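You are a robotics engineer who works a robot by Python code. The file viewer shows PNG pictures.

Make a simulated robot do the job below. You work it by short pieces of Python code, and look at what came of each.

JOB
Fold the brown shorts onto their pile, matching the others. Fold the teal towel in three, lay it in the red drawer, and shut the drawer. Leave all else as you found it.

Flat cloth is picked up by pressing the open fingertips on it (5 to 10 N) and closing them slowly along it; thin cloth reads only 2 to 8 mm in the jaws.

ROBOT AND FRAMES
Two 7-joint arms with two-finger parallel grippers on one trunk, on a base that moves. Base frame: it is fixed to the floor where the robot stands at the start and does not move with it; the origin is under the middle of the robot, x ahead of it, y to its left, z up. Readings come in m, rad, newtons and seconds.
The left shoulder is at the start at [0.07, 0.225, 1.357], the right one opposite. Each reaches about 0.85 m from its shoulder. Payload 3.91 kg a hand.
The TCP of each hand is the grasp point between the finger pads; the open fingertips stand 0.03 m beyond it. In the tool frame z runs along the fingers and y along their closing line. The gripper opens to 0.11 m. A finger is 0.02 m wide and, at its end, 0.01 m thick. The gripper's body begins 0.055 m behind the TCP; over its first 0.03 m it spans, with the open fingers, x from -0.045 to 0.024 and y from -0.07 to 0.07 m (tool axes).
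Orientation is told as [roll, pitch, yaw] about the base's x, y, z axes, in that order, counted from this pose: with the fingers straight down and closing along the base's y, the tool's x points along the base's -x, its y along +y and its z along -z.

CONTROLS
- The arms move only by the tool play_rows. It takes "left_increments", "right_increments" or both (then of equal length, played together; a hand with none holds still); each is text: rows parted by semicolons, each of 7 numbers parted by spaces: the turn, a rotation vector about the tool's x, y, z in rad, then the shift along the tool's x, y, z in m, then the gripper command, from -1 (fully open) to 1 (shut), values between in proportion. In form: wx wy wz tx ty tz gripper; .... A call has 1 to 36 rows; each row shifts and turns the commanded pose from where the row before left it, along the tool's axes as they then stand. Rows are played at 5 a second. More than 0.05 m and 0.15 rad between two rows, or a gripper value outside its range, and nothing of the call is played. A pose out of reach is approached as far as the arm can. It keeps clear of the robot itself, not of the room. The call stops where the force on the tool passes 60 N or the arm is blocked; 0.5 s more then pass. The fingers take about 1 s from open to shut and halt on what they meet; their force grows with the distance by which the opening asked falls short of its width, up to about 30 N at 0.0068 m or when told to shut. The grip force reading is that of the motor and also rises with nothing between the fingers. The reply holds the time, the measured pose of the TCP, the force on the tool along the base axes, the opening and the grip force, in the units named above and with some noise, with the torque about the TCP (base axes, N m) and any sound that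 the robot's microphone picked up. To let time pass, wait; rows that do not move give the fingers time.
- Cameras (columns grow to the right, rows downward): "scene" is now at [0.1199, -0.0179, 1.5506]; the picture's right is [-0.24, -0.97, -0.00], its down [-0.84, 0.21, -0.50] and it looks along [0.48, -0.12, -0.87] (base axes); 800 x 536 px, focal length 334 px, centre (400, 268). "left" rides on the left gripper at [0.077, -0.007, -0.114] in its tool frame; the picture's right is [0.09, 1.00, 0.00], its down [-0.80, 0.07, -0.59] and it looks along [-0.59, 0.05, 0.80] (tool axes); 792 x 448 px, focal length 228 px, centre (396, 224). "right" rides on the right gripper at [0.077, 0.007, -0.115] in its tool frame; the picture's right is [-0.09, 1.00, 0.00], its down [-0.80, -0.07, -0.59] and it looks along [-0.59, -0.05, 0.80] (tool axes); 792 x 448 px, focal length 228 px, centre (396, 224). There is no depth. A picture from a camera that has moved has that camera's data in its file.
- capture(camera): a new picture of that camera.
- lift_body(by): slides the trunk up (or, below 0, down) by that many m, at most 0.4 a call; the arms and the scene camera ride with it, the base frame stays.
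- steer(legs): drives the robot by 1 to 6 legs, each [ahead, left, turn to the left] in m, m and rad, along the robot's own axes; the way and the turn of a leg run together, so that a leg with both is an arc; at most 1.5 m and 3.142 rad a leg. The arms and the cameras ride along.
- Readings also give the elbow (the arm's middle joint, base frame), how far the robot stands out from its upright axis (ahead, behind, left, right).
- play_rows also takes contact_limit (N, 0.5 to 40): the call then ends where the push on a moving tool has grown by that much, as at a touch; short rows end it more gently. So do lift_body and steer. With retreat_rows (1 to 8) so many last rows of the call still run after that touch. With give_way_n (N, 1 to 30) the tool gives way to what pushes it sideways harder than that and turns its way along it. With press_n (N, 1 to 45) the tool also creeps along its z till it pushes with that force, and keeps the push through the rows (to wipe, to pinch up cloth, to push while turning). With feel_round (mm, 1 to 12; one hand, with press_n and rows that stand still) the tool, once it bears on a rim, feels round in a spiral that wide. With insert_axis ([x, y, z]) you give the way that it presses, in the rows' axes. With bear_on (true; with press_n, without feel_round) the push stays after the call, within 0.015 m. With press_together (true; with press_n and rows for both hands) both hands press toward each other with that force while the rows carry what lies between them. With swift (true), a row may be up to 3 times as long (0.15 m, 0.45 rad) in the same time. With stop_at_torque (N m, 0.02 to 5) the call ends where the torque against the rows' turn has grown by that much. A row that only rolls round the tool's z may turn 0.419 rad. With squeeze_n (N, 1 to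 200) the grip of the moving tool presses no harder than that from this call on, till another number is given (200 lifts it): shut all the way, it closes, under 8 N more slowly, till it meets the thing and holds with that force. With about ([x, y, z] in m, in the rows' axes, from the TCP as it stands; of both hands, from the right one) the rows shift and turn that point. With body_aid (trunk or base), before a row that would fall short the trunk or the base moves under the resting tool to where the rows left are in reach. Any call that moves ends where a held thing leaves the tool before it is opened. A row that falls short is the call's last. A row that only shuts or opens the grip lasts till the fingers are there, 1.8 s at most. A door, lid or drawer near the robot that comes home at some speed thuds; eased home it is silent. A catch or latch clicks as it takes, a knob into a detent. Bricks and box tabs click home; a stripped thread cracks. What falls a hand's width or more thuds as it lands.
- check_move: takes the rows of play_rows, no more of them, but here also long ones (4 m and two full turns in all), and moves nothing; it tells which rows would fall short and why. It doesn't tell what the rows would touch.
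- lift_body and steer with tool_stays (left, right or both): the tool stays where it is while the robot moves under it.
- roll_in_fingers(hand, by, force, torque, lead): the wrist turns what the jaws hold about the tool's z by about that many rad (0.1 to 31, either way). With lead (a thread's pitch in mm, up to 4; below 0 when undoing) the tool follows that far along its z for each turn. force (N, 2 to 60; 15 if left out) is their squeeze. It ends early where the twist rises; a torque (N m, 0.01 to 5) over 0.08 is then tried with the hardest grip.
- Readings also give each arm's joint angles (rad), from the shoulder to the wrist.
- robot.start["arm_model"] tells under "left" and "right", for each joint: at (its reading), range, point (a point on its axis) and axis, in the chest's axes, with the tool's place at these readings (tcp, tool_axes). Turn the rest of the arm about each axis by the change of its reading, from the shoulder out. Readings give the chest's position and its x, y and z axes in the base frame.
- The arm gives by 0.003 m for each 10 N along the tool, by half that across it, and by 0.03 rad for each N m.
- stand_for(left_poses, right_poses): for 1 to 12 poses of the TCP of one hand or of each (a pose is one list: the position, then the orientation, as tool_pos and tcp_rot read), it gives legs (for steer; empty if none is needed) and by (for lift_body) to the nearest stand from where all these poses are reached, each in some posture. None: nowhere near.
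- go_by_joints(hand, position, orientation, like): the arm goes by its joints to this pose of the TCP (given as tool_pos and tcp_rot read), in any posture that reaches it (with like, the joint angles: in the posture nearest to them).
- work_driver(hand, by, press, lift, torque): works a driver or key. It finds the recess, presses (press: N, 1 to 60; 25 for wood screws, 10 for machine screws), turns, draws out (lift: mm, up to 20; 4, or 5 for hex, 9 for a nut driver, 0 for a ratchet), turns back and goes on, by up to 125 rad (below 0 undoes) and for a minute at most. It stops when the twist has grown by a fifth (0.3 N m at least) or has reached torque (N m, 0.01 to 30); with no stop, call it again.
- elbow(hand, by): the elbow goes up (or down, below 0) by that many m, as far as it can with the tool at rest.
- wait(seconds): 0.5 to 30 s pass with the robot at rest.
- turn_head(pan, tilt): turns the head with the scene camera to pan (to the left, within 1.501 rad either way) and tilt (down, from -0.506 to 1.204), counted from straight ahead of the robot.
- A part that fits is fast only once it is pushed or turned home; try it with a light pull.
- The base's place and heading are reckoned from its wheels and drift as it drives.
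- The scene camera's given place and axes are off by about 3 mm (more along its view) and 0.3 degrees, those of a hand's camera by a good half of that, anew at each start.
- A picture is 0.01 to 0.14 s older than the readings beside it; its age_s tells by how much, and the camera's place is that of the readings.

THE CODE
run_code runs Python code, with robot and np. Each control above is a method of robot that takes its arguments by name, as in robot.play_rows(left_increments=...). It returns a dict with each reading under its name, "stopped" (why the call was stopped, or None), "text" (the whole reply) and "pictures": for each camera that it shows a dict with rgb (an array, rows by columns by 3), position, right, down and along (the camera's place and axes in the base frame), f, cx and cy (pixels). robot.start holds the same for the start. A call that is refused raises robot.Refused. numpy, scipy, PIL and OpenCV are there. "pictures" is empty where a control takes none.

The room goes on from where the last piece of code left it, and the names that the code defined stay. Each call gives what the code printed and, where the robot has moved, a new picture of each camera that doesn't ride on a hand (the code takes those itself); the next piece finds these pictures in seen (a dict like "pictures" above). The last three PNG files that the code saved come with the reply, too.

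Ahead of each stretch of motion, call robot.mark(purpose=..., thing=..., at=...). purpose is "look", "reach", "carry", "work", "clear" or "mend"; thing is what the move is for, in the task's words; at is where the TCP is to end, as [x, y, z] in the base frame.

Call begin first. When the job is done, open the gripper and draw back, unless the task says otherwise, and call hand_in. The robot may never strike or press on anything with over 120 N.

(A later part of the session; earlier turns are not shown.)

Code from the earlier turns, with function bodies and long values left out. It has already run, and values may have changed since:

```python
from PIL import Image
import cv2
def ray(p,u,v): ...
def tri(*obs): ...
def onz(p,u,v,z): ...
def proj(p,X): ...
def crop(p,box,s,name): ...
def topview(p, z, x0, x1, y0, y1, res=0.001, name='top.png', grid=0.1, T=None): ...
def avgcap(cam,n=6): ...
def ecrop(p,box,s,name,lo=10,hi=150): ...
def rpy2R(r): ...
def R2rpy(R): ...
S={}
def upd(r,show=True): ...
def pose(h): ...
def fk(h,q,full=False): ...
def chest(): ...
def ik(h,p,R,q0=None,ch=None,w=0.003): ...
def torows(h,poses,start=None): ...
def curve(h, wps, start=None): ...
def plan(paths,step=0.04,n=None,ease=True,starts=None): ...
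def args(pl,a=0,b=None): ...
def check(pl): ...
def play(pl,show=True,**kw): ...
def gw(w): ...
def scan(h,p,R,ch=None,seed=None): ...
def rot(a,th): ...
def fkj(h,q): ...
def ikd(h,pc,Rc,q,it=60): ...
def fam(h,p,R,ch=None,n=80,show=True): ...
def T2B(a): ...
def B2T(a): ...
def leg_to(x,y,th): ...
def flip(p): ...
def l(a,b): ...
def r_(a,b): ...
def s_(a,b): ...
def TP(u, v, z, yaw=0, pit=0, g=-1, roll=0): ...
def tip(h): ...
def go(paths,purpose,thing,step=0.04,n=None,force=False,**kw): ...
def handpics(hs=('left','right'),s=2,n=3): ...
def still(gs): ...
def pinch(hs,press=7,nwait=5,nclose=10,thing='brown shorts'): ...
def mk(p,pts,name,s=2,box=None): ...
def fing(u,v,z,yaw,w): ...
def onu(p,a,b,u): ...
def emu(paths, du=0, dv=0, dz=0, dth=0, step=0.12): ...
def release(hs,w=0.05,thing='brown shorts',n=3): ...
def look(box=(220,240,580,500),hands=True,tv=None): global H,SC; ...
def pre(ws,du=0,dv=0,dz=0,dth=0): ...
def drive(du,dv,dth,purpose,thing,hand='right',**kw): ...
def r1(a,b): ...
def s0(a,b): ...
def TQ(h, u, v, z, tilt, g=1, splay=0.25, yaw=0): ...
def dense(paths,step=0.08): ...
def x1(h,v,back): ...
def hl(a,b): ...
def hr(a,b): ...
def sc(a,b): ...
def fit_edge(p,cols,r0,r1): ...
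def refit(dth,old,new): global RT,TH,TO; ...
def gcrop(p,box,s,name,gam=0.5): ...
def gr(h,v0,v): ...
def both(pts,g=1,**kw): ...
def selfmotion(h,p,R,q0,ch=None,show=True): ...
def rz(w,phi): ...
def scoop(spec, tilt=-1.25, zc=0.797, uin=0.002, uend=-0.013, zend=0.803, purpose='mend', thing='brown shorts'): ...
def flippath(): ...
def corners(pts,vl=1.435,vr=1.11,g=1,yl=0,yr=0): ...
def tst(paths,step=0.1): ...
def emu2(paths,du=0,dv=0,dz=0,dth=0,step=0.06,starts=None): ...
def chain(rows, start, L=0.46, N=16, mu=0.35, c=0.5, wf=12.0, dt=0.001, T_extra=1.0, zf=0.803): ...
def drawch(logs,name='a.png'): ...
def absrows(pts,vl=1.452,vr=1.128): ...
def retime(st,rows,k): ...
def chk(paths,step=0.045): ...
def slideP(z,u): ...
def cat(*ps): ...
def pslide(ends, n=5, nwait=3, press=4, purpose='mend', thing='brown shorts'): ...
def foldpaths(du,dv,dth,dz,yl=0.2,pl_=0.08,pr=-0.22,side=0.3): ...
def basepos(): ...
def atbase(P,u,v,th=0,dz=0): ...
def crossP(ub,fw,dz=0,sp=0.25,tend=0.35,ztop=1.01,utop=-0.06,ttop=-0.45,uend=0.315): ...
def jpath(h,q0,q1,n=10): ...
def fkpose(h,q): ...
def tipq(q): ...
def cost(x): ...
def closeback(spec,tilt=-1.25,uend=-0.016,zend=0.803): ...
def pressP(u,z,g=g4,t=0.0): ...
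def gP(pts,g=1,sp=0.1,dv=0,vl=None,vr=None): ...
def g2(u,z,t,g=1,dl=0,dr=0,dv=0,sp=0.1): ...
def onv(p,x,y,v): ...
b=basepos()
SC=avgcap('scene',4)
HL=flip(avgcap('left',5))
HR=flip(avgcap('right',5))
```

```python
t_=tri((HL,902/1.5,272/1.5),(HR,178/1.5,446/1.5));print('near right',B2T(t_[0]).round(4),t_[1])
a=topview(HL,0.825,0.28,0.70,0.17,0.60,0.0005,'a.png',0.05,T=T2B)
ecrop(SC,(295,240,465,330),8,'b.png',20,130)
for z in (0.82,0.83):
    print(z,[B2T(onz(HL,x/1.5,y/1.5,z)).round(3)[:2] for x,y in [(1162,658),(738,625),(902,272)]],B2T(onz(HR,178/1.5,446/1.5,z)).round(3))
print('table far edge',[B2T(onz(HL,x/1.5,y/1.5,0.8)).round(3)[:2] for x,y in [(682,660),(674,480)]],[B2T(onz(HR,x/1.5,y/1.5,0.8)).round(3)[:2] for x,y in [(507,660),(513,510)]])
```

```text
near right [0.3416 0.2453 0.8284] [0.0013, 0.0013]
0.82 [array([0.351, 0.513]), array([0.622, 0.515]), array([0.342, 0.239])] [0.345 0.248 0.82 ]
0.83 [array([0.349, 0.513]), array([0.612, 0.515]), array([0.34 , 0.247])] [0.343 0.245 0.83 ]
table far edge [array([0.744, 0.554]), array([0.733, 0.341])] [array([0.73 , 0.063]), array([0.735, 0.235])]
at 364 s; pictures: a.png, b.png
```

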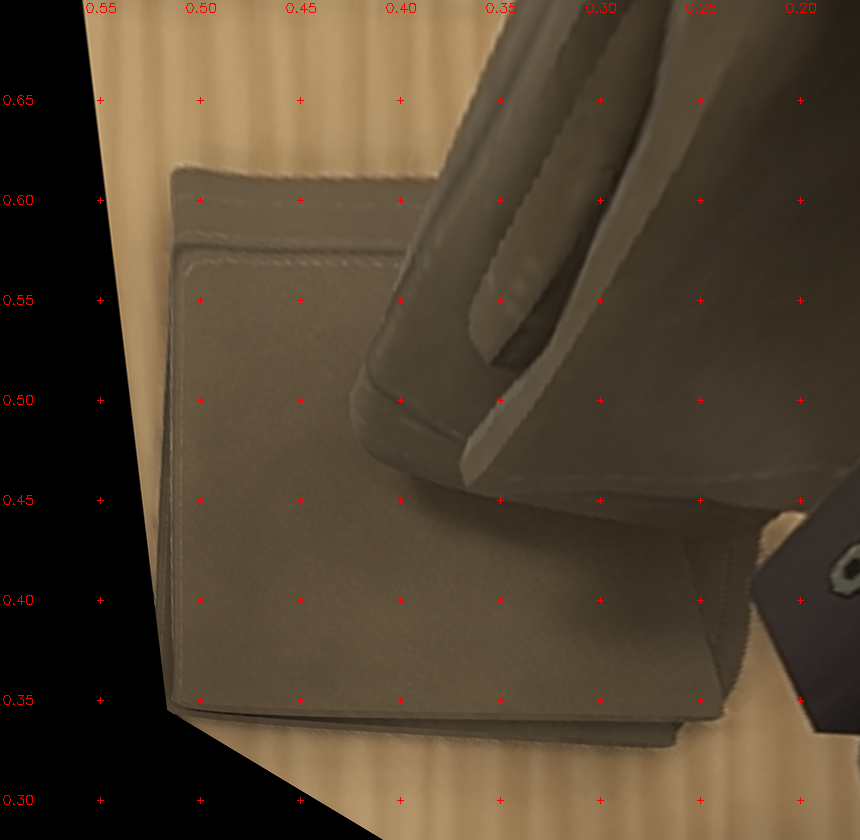

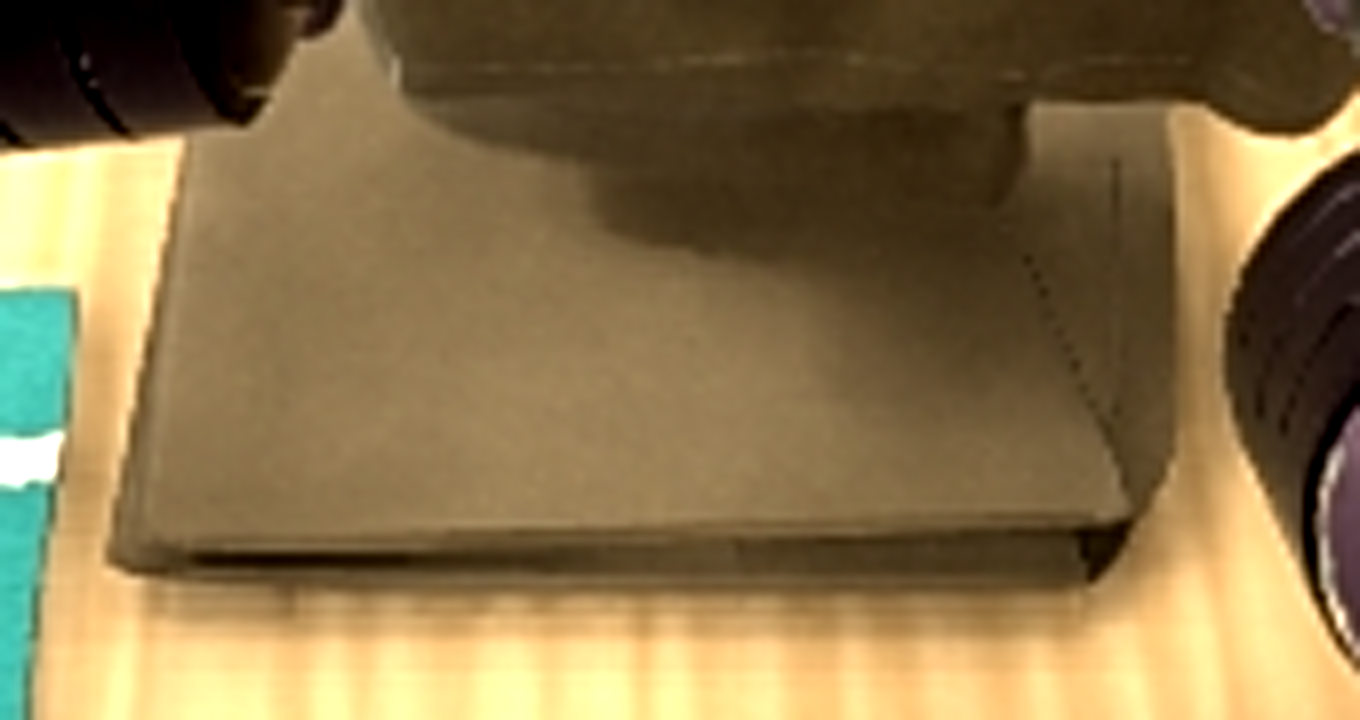

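```python
GL,GR=0.483,0.272
def lay(pts,g=1): return {'left':[TQ('left',u+0.0015,GL,z,t,g,splay=0.0) for u,z,t in pts],'right':[TQ('right',u-0.0015,GR,z,t,g,splay=0.0) for u,z,t in pts]}
A=lay([(0.56,1.115,-1.1),(0.665,1.09,-1.05),(0.645,1.05,-0.9),(0.595,1.015,-0.7)])
B=lay([(0.525,0.99,-0.7),(0.465,0.955,-0.85),(0.41,0.895,-1.0),(0.365,0.85,-1.05),(0.30,0.86,-1.05)])
n_,tx=chk(cat(A,B),step=0.025);print(tx)
if 'every row' in tx:
    r=go(A,'carry','brown shorts',step=0.025)
    SC=avgcap('scene',3);H=handpics(s=1.5)
```

```text
every row is in reach
CHECK 18 rows: every row is in reach
t 368.0 stopped None
  left [1.1699, -0.0472, 1.0378] [0.698, 0.0, -1.696] F [-2.2, 0.8, -0.3] w 0.0122 gf 28.2 q [1.745, 0.424, -1.93, 1.147, -0.878, -0.243, 0.78] elb [0.806, 0.184, 1.3]
  right [1.1399, -0.2549, 1.0382] [-0.703, -0.004, 1.447] F [0.2, 0.3, -2.4] w 0.0087 gf 23.1 q [0.855, -0.23, -0.3, 1.047, 0.4, -1.218, -1.658] elb [0.674, -0.282, 1.082]
  ["left joints allow a turn about the tool's z of: [4.189, -5.236]", "right joints allow a turn about the tool's z of: [0.349, -4.189]"]
at 369 s; pictures: scene, left.png, right.png
```

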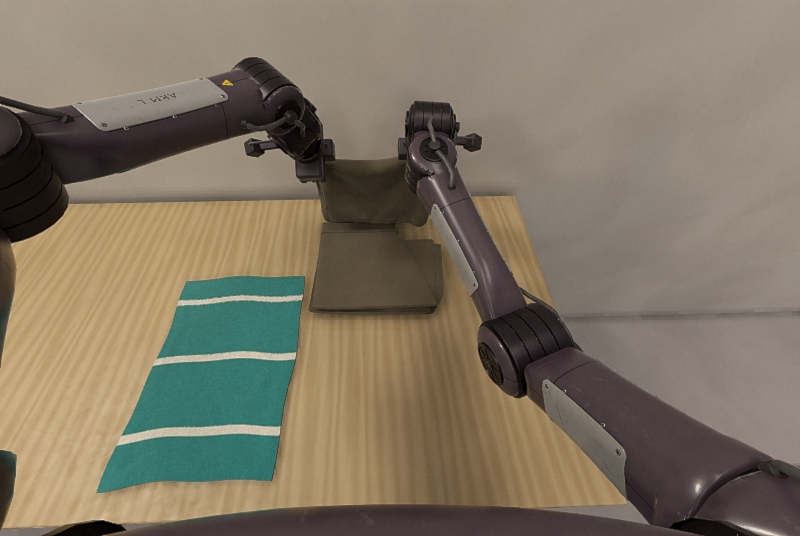

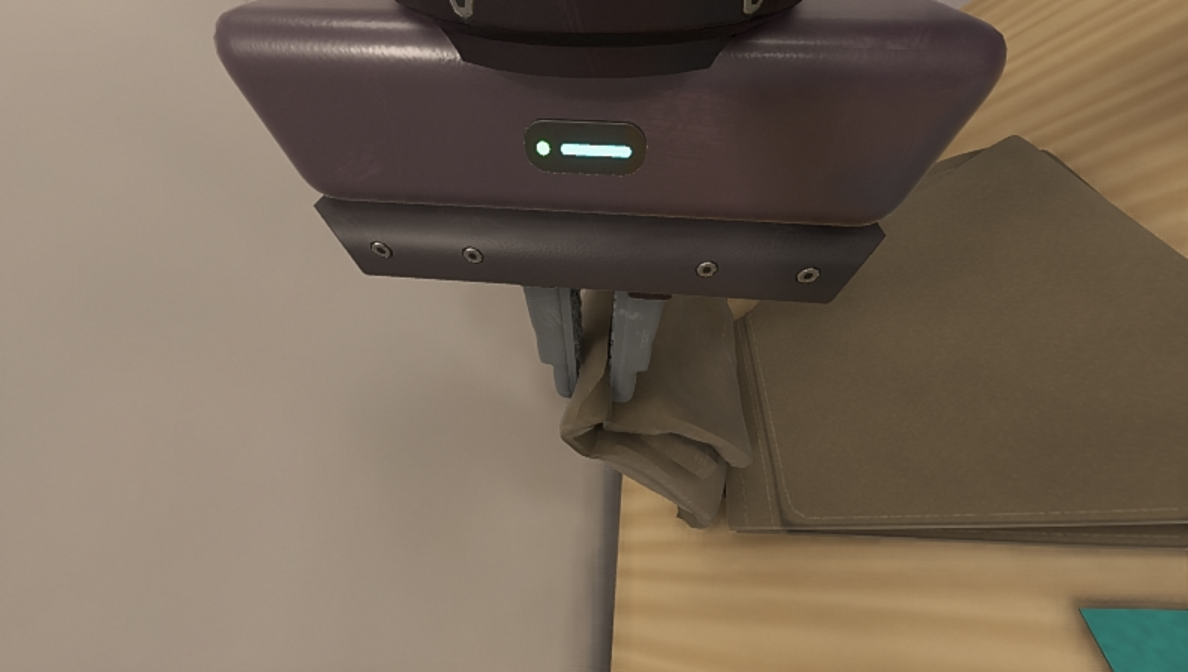

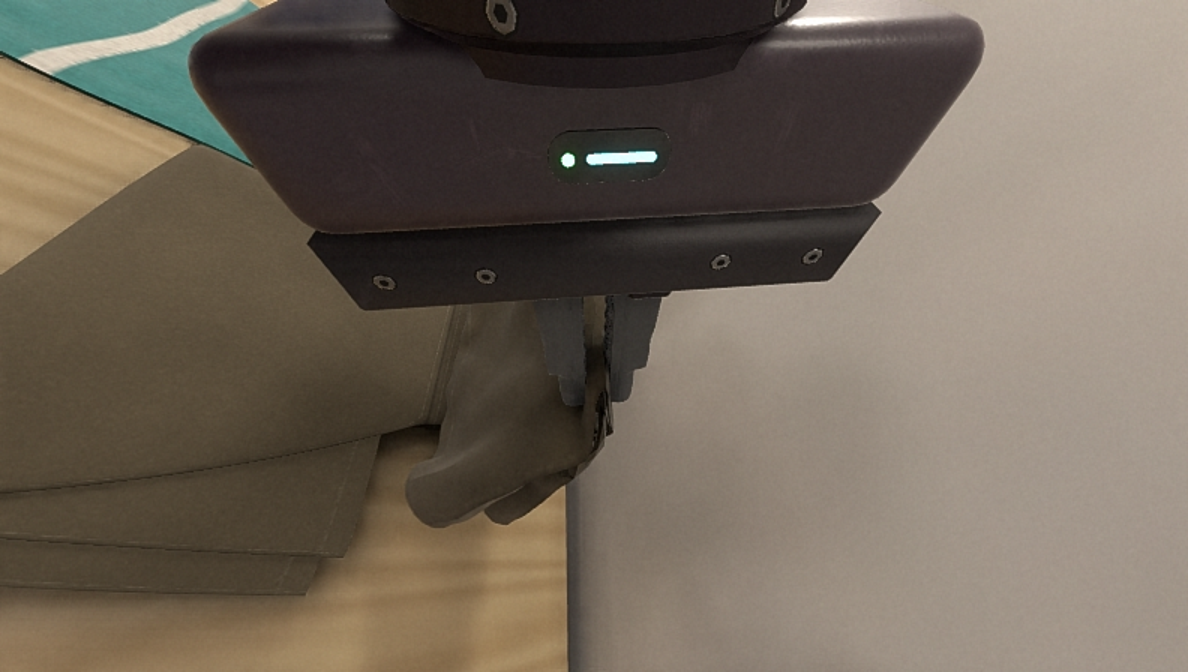

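```python
r=go(lay([(0.55,1.002,-0.7),(0.50,0.985,-0.75),(0.465,0.965,-0.85)]),'carry','brown shorts',step=0.02)
SC=avgcap('scene',3);H=handpics(s=1.5)
ecrop(SC,(280,150,480,330),6,'a.png',20,130)
```

```text
CHECK 10 rows: every row is in reach
t 372.1 stopped None
  left [1.0369, -0.0314, 0.9854] [0.847, 0.0, -1.695] F [-1.4, 0.9, -1.1] w 0.0122 gf 27.8 q [1.716, 0.703, -2.014, 1.819, -0.782, -0.738, 0.991] elb [0.782, 0.264, 1.283]
  right [1.0074, -0.2414, 0.9851] [-0.843, 0.003, 1.438] F [1.5, 1.1, -1.9] w 0.0087 gf 23.7 q [0.377, 0.019, -0.609, 1.689, 0.635, -1.197, -1.649] elb [0.557, -0.33, 0.984]
  ["left joints allow a turn about the tool's z of: [4.363, -5.061]", "right joints allow a turn about the tool's z of: [0.349, -4.538]"]
at 372 s; pictures: scene, left.png, right.png, a.png
```

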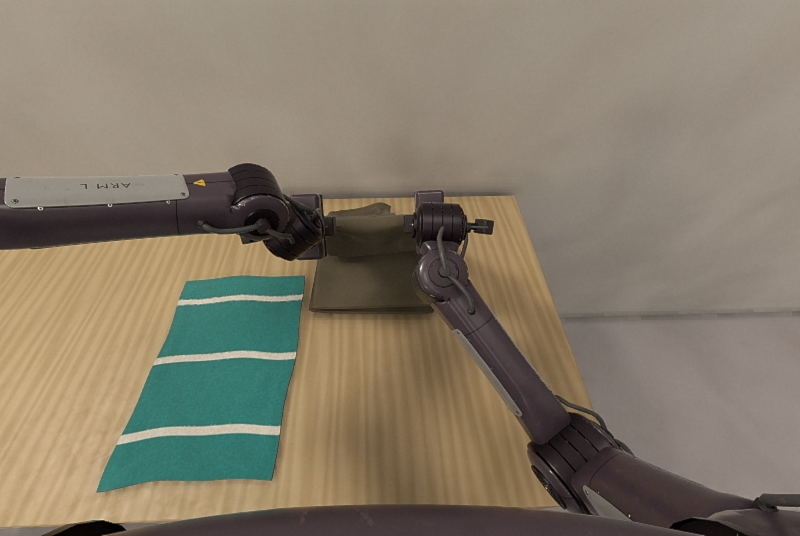

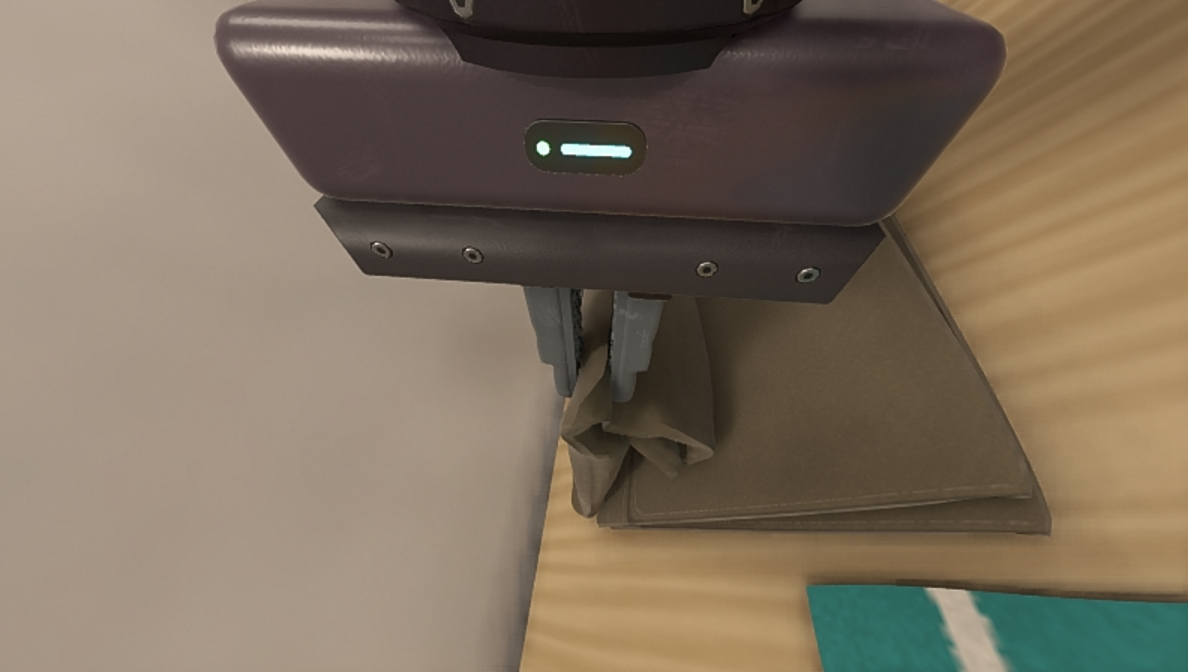

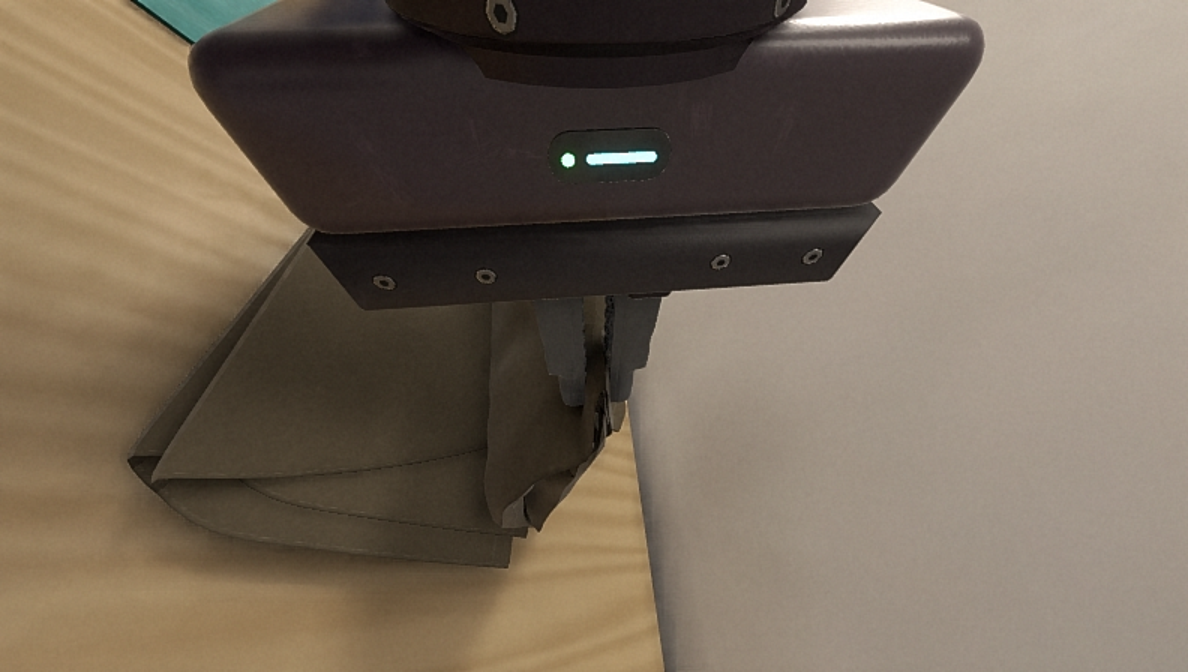

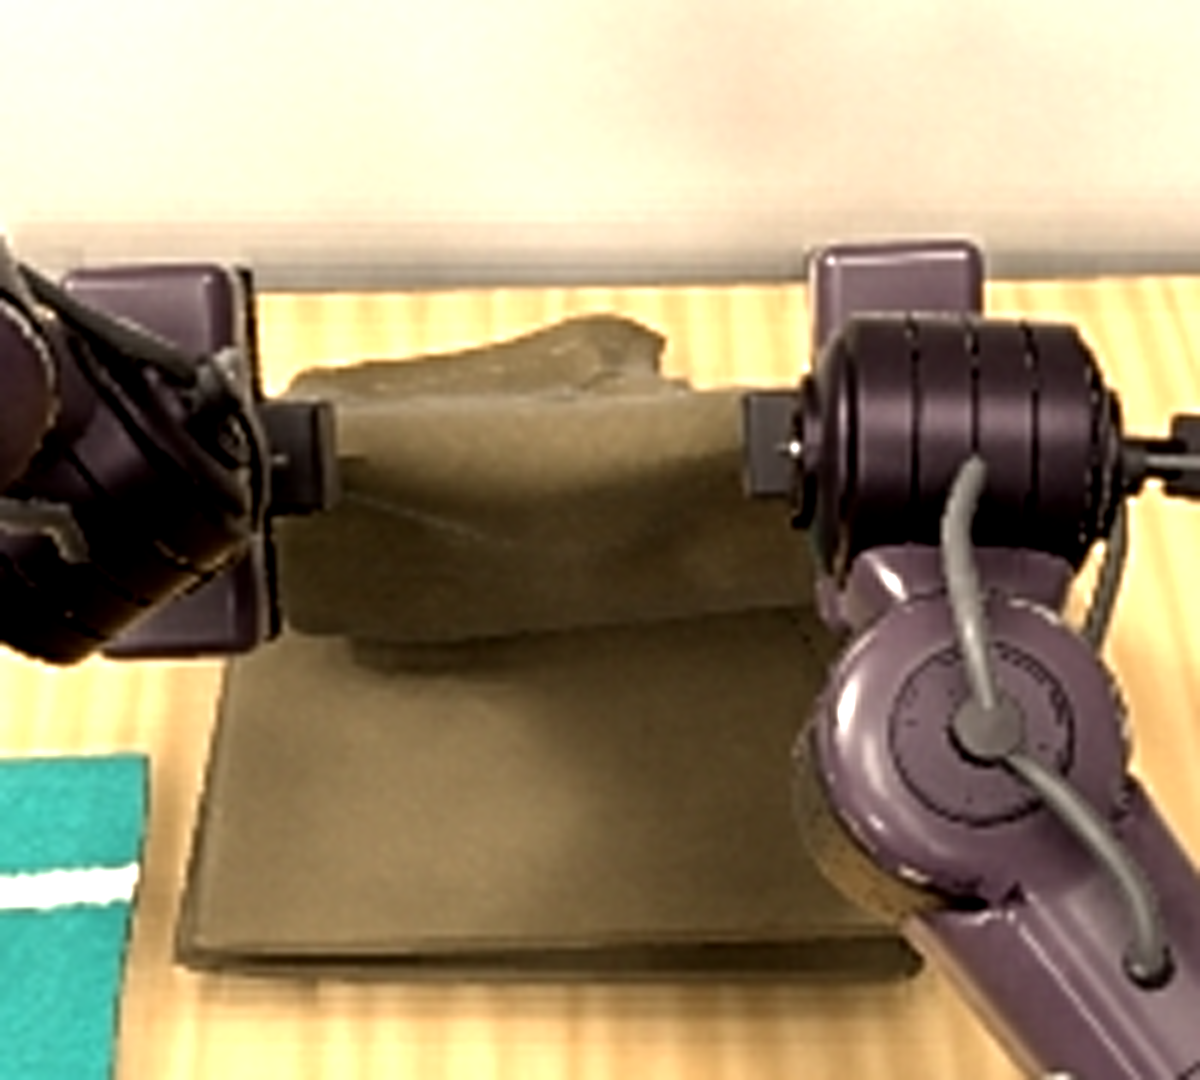

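```python
r=go(lay([(0.42,0.92,-0.95),(0.385,0.878,-1.02),(0.368,0.853,-1.05)]),'carry','brown shorts',step=0.02)
SC=avgcap('scene',4);H=handpics(s=1.5)
topview(SC,0.845,0.25,0.72,0.13,0.62,0.0005,'a.png',0.05,T=T2B)
```

```text
CHECK 10 rows: every row is in reach
t 374.7 stopped None
  left [0.939, -0.0185, 0.8683] [1.053, 0.002, -1.7] F [-1.2, 2.5, 0.9] w 0.0122 gf 28.1 q [1.574, 0.555, -2.566, 1.929, 0.232, -1.218, 0.609] elb [0.797, 0.229, 1.242]
  right [0.9082, -0.2286, 0.8675] [-1.051, 0.003, 1.45] F [2.3, -0.9, -1.1] w 0.0084 gf 23.2 q [-0.044, 0.188, -0.738, 1.785, 0.661, -0.628, -1.515] elb [0.426, -0.355, 0.96]
  ["left joints allow a turn about the tool's z of: [3.665, -4.712]", "right joints allow a turn about the tool's z of: [1.047, -4.712]"]
at 375 s; pictures: scene, left.png, right.png, a.png
```

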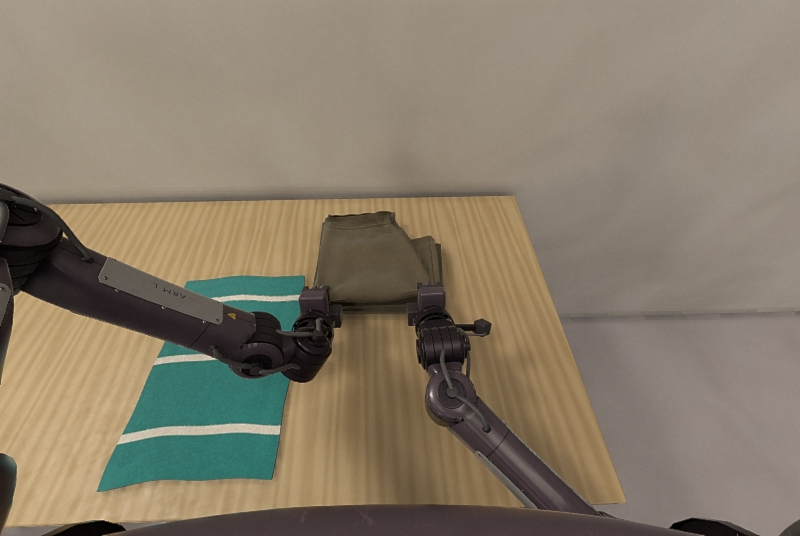

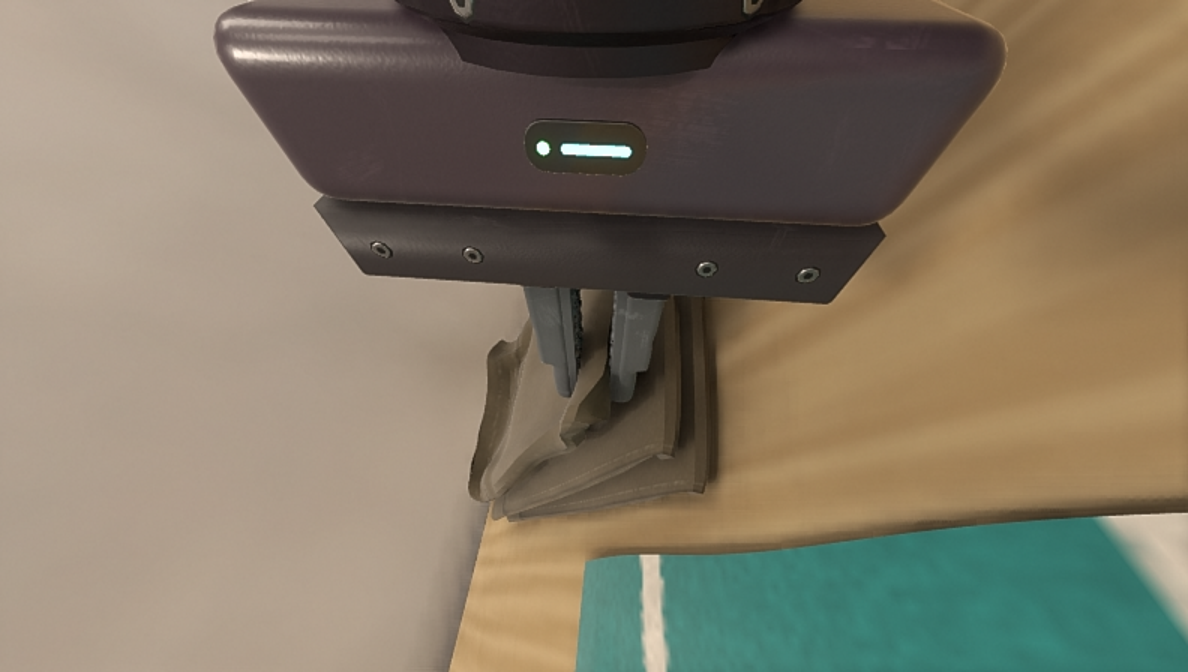

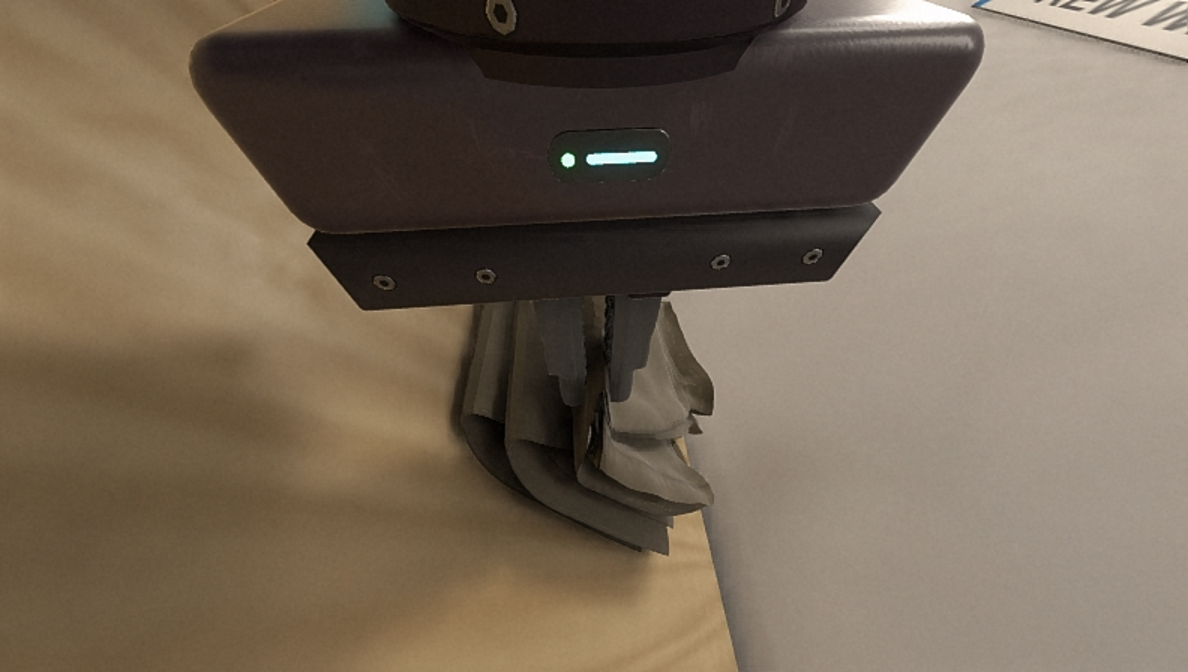

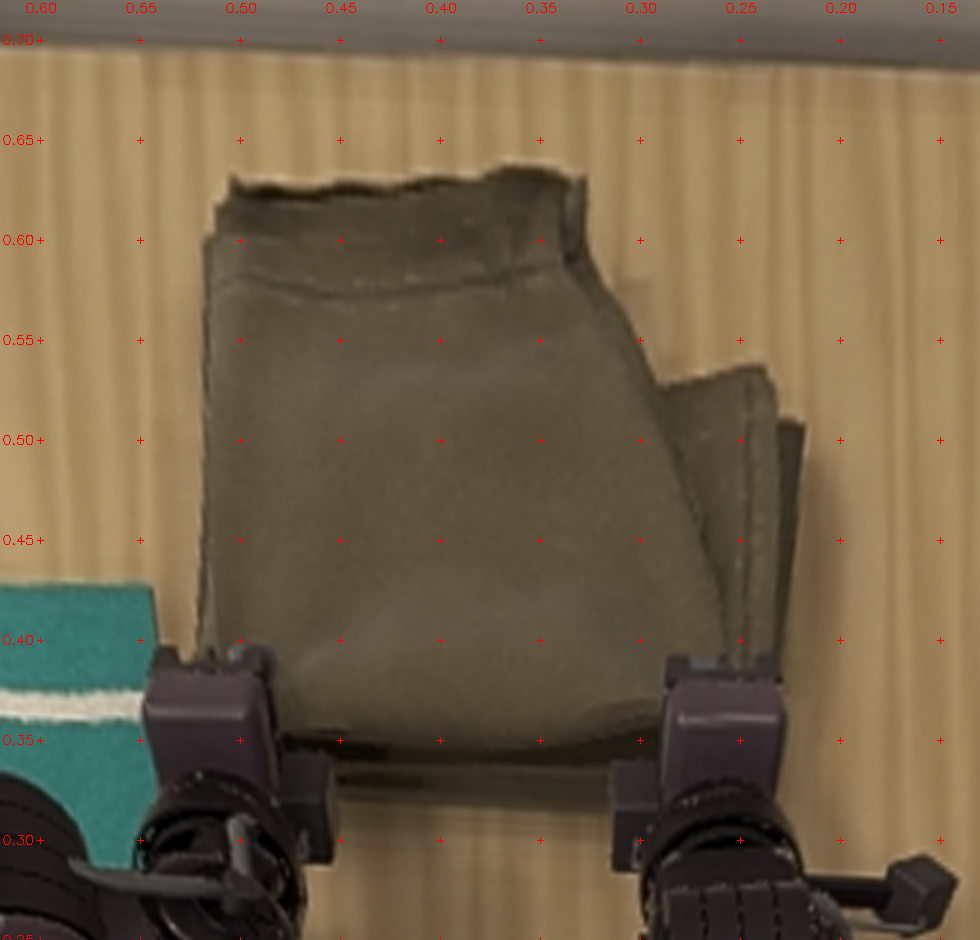

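```python
g35=gw(0.034)
A=lay([(0.362,0.849,-1.05)])
O=lay([(0.363,0.855,-1.05)],g=g35)
W=lay([(0.335,0.858,-1.05),(0.29,0.875,-1.0),(0.26,0.91,-0.9)],g=g35)
n_,tx=chk(cat(A,O,W),step=0.02);print(tx)
if 'every row' in tx:
    go(A,'carry','brown shorts',n=3,show=False)
    robot.mark(purpose='clear',thing='brown shorts',at=[float(x) for x in W['left'][-1][0]])
    pl=plan(O,n=4,ease=False)
    for h in pl: pl[h]=[(p,R,g35) for p,R,g in pl[h]]
    r=play(pl,show=False);print(S['left_grip_width'],S['right_grip_width'],r['stopped'])
    r=go(W,'clear','brown shorts',step=0.02)
    SC=avgcap('scene',4);H=handpics(s=1.5)
    topview(SC,0.845,0.25,0.72,0.13,0.62,0.0005,'a.png',0.05,T=T2B)
```

```text
every row is in reach
CHECK 3 rows: every row is in reach
0.0342 0.0336 None
CHECK 9 rows: every row is in reach
t 380.0 stopped None
  left [0.8339, -0.0053, 0.9292] [0.901, 0.003, -1.696] F [-1.7, 1.0, 0.4] w 0.0342 gf 0.1 q [1.382, 0.773, -2.487, 2.313, 1.147, -1.368, -0.482] elb [0.763, 0.288, 1.199]
  right [0.8037, -0.2147, 0.9286] [-0.899, -0.003, 1.449] F [0.1, -0.1, 0.2] w 0.0336 gf 0.1 q [-0.209, 0.19, -0.887, 2.19, 1.121, -0.827, -1.986] elb [0.376, -0.345, 0.963]
  ["left joints allow a turn about the tool's z of: [4.712, -3.84]", "right joints allow a turn about the tool's z of: [1.222, -1.396]"]
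at 380 s; pictures: scene, left.png, right.png, a.png
```

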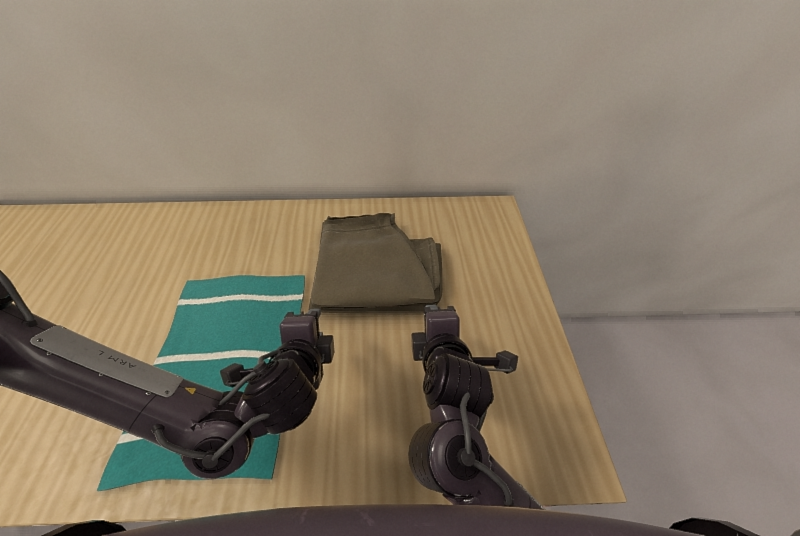

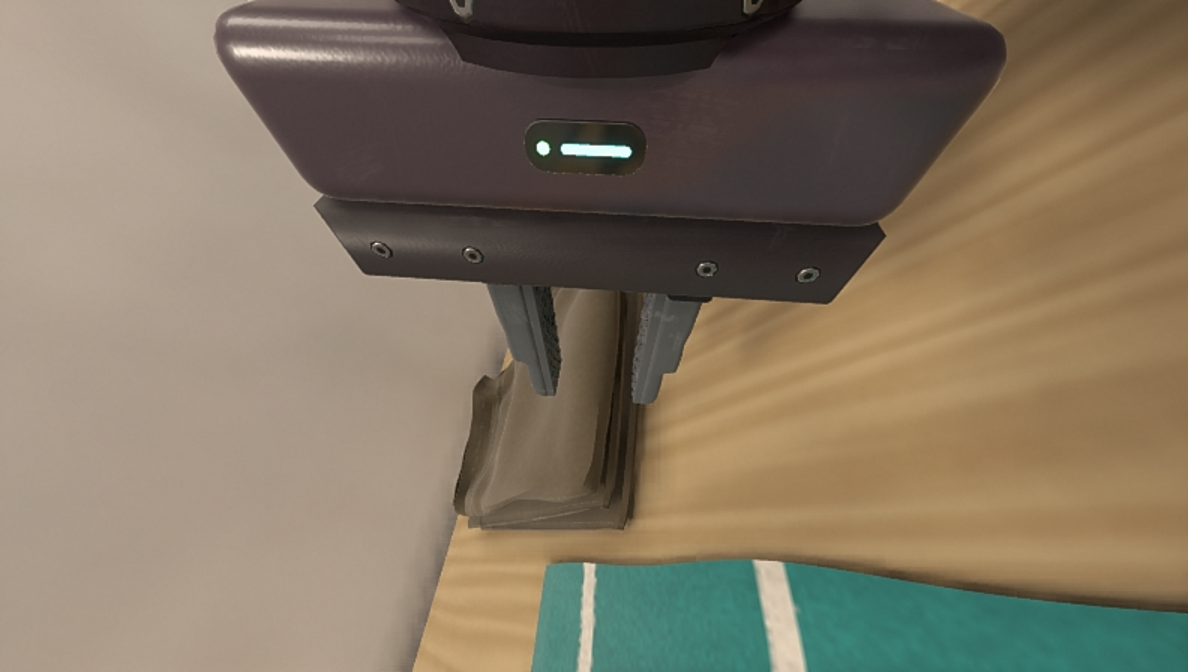

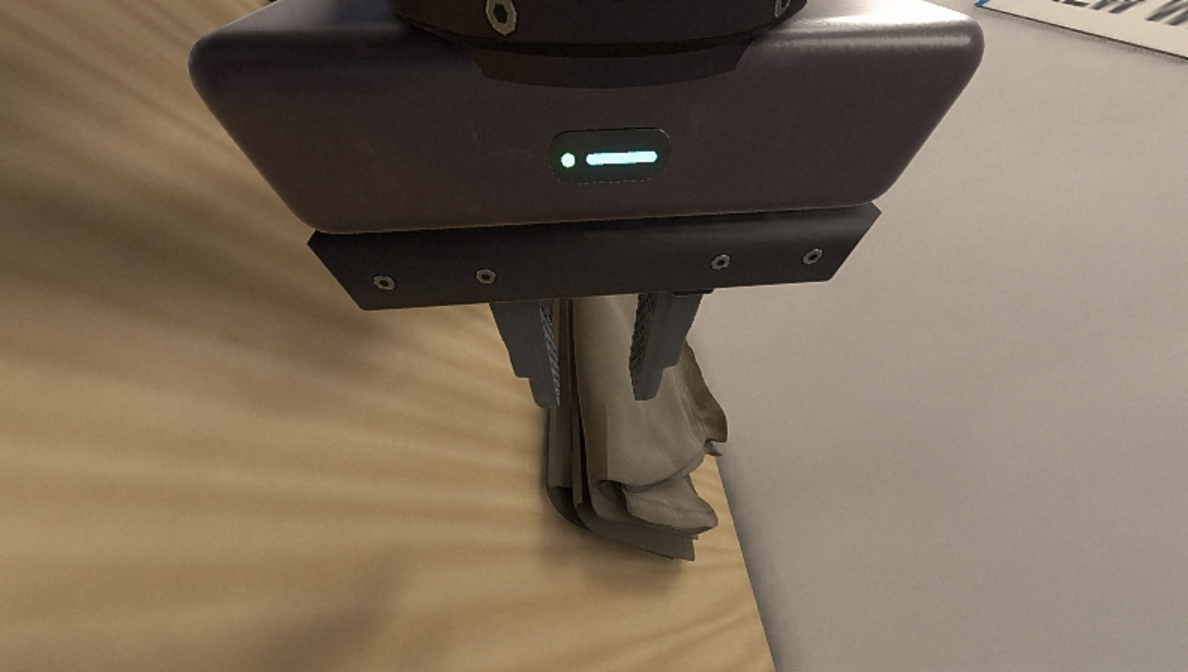

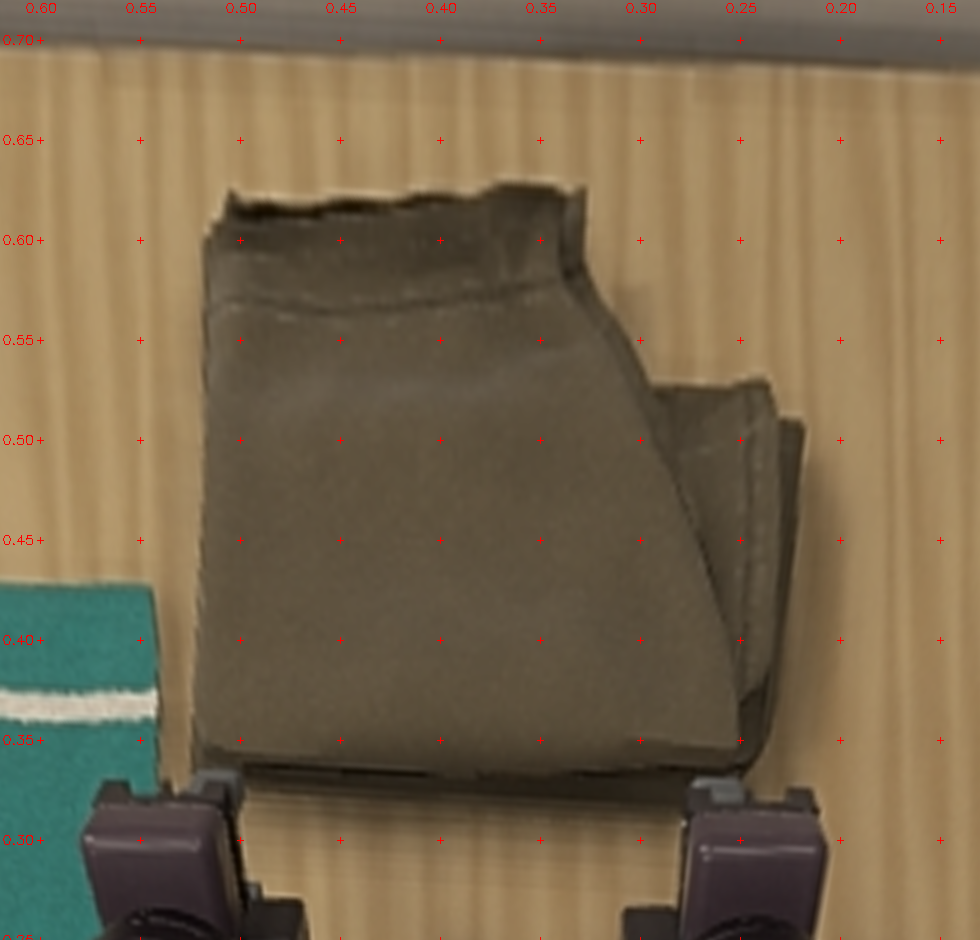

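```python
SHORTS_DONE=SC
b=basepos()
r=drive(-0.60-b[0],0.66-b[1],-0.025-b[2],'reach','red drawer')
SC=avgcap('scene',5)
Image.fromarray(cv2.resize(SC['rgb'],None,fx=1.6,fy=1.6,interpolation=cv2.INTER_CUBIC)).save('a.png')
H=handpics(s=1.5)
```

```text
t 383.4 stopped None
  left [0.4543, 0.3591, 0.9295] [0.902, 0.003, -1.66] F [-1.0, 0.2, 0.4] w 0.0342 gf 0.1 q [1.386, 0.771, -2.491, 2.313, 1.148, -1.368, -0.48] elb [0.373, 0.649, 1.2]
  right [0.4314, 0.1493, 0.9291] [-0.901, -0.004, 1.485] F [1.4, -0.9, -1.0] w 0.0336 gf 0.0 q [-0.209, 0.188, -0.888, 2.19, 1.122, -0.826, -1.99] elb [0.009, 0.003, 0.963]
base [-0.593  0.655  0.   ] -0.015
at 383 s; pictures: scene, a.png, left.png, right.png
```

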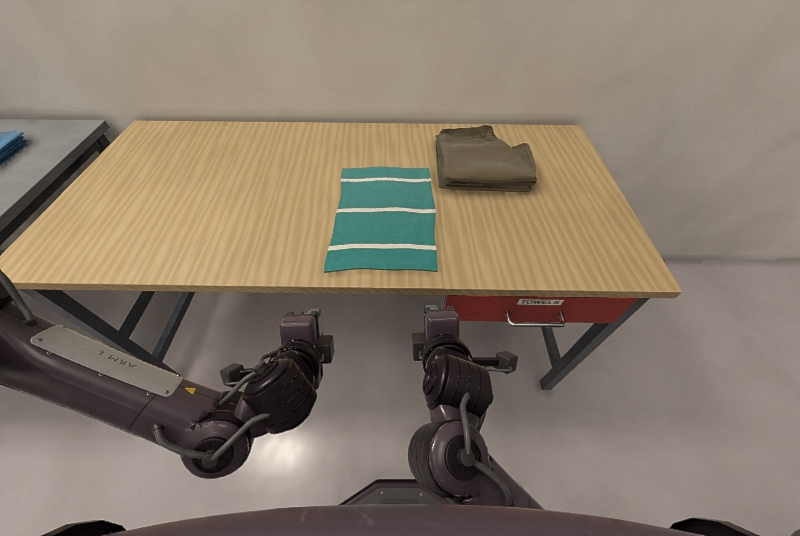

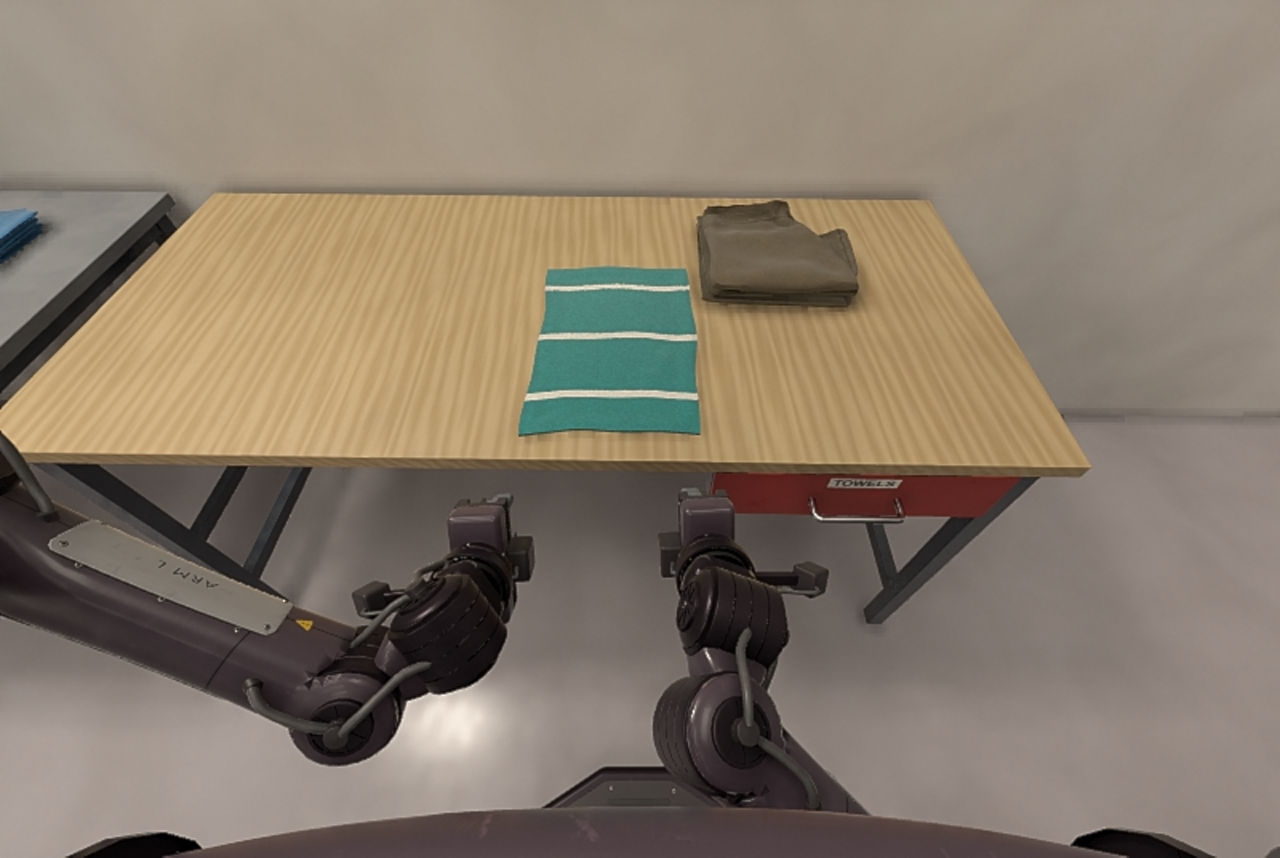

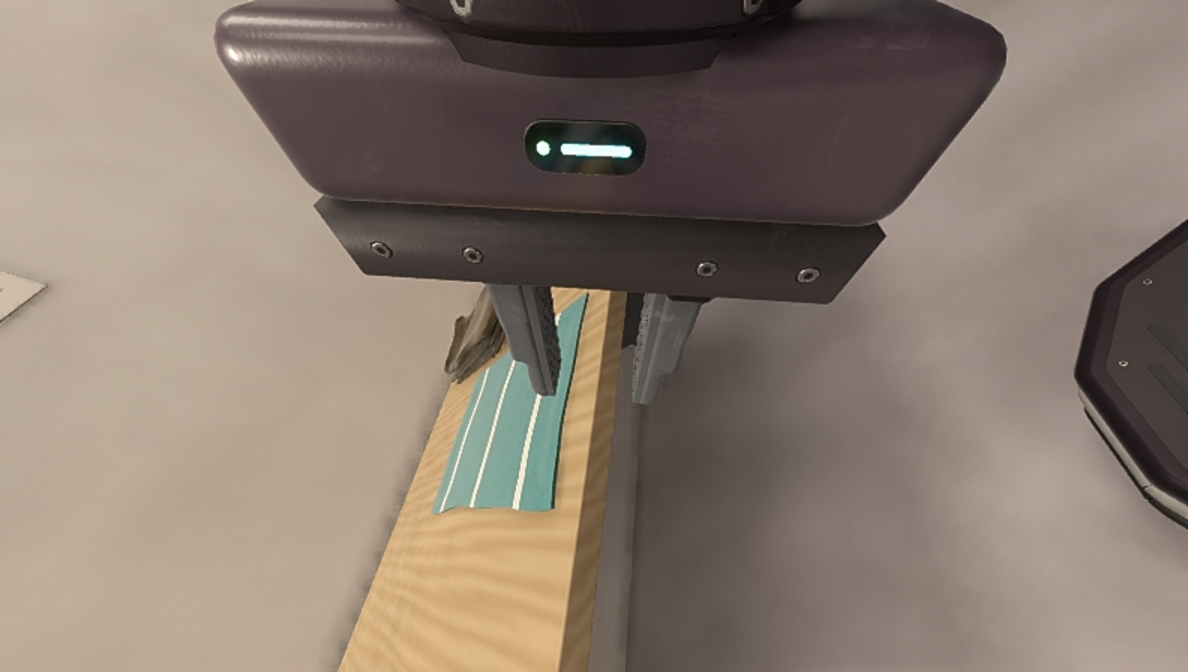

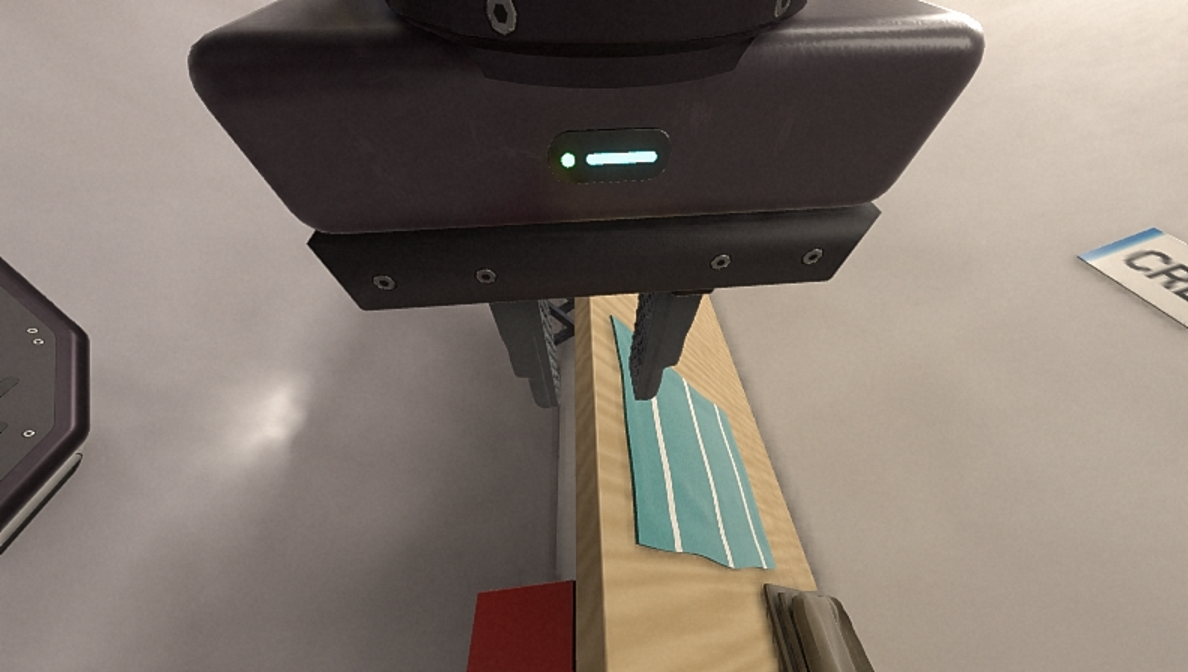

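```python
pts=[]
for c_ in range(40,670,40):
    y0=int(round(283.5+(c_-40)*(292-283.5)/(681-40)))
    pts.append(fit_edge(SC,[c_],y0-3,y0+3)[0])
E=np.array(pts);print(E[:,:2].round(4).tolist())
k=np.polyfit(E[:,1],E[:,0],1);print(k,(E[:,0]-np.polyval(k,E[:,1])).std())
print('corner',B2T(onz(SC,681.5,292,0.8)))
ecrop(SC,(430,275,690,345),5,'a.png',10,200)
```

```text
[[0.0225, 1.5176], [0.0191, 1.4195], [0.0158, 1.3216], [0.0125, 1.224], [0.0088, 1.1264], [0.0055, 1.0291], [0.0023, 0.9321], [-0.0012, 0.8353], [-0.004, 0.7387], [-0.0076, 0.6423], [-0.0106, 0.546], [-0.0144, 0.4501], [-0.0184, 0.3545], [-0.021, 0.2587], [-0.0247, 0.1635], [-0.0279, 0.0684]]
[ 0.03477636 -0.03015242] 0.00025823566349466865
corner [-0.03064052 -0.02926866  0.8       ]
at 383 s; pictures: a.png
```

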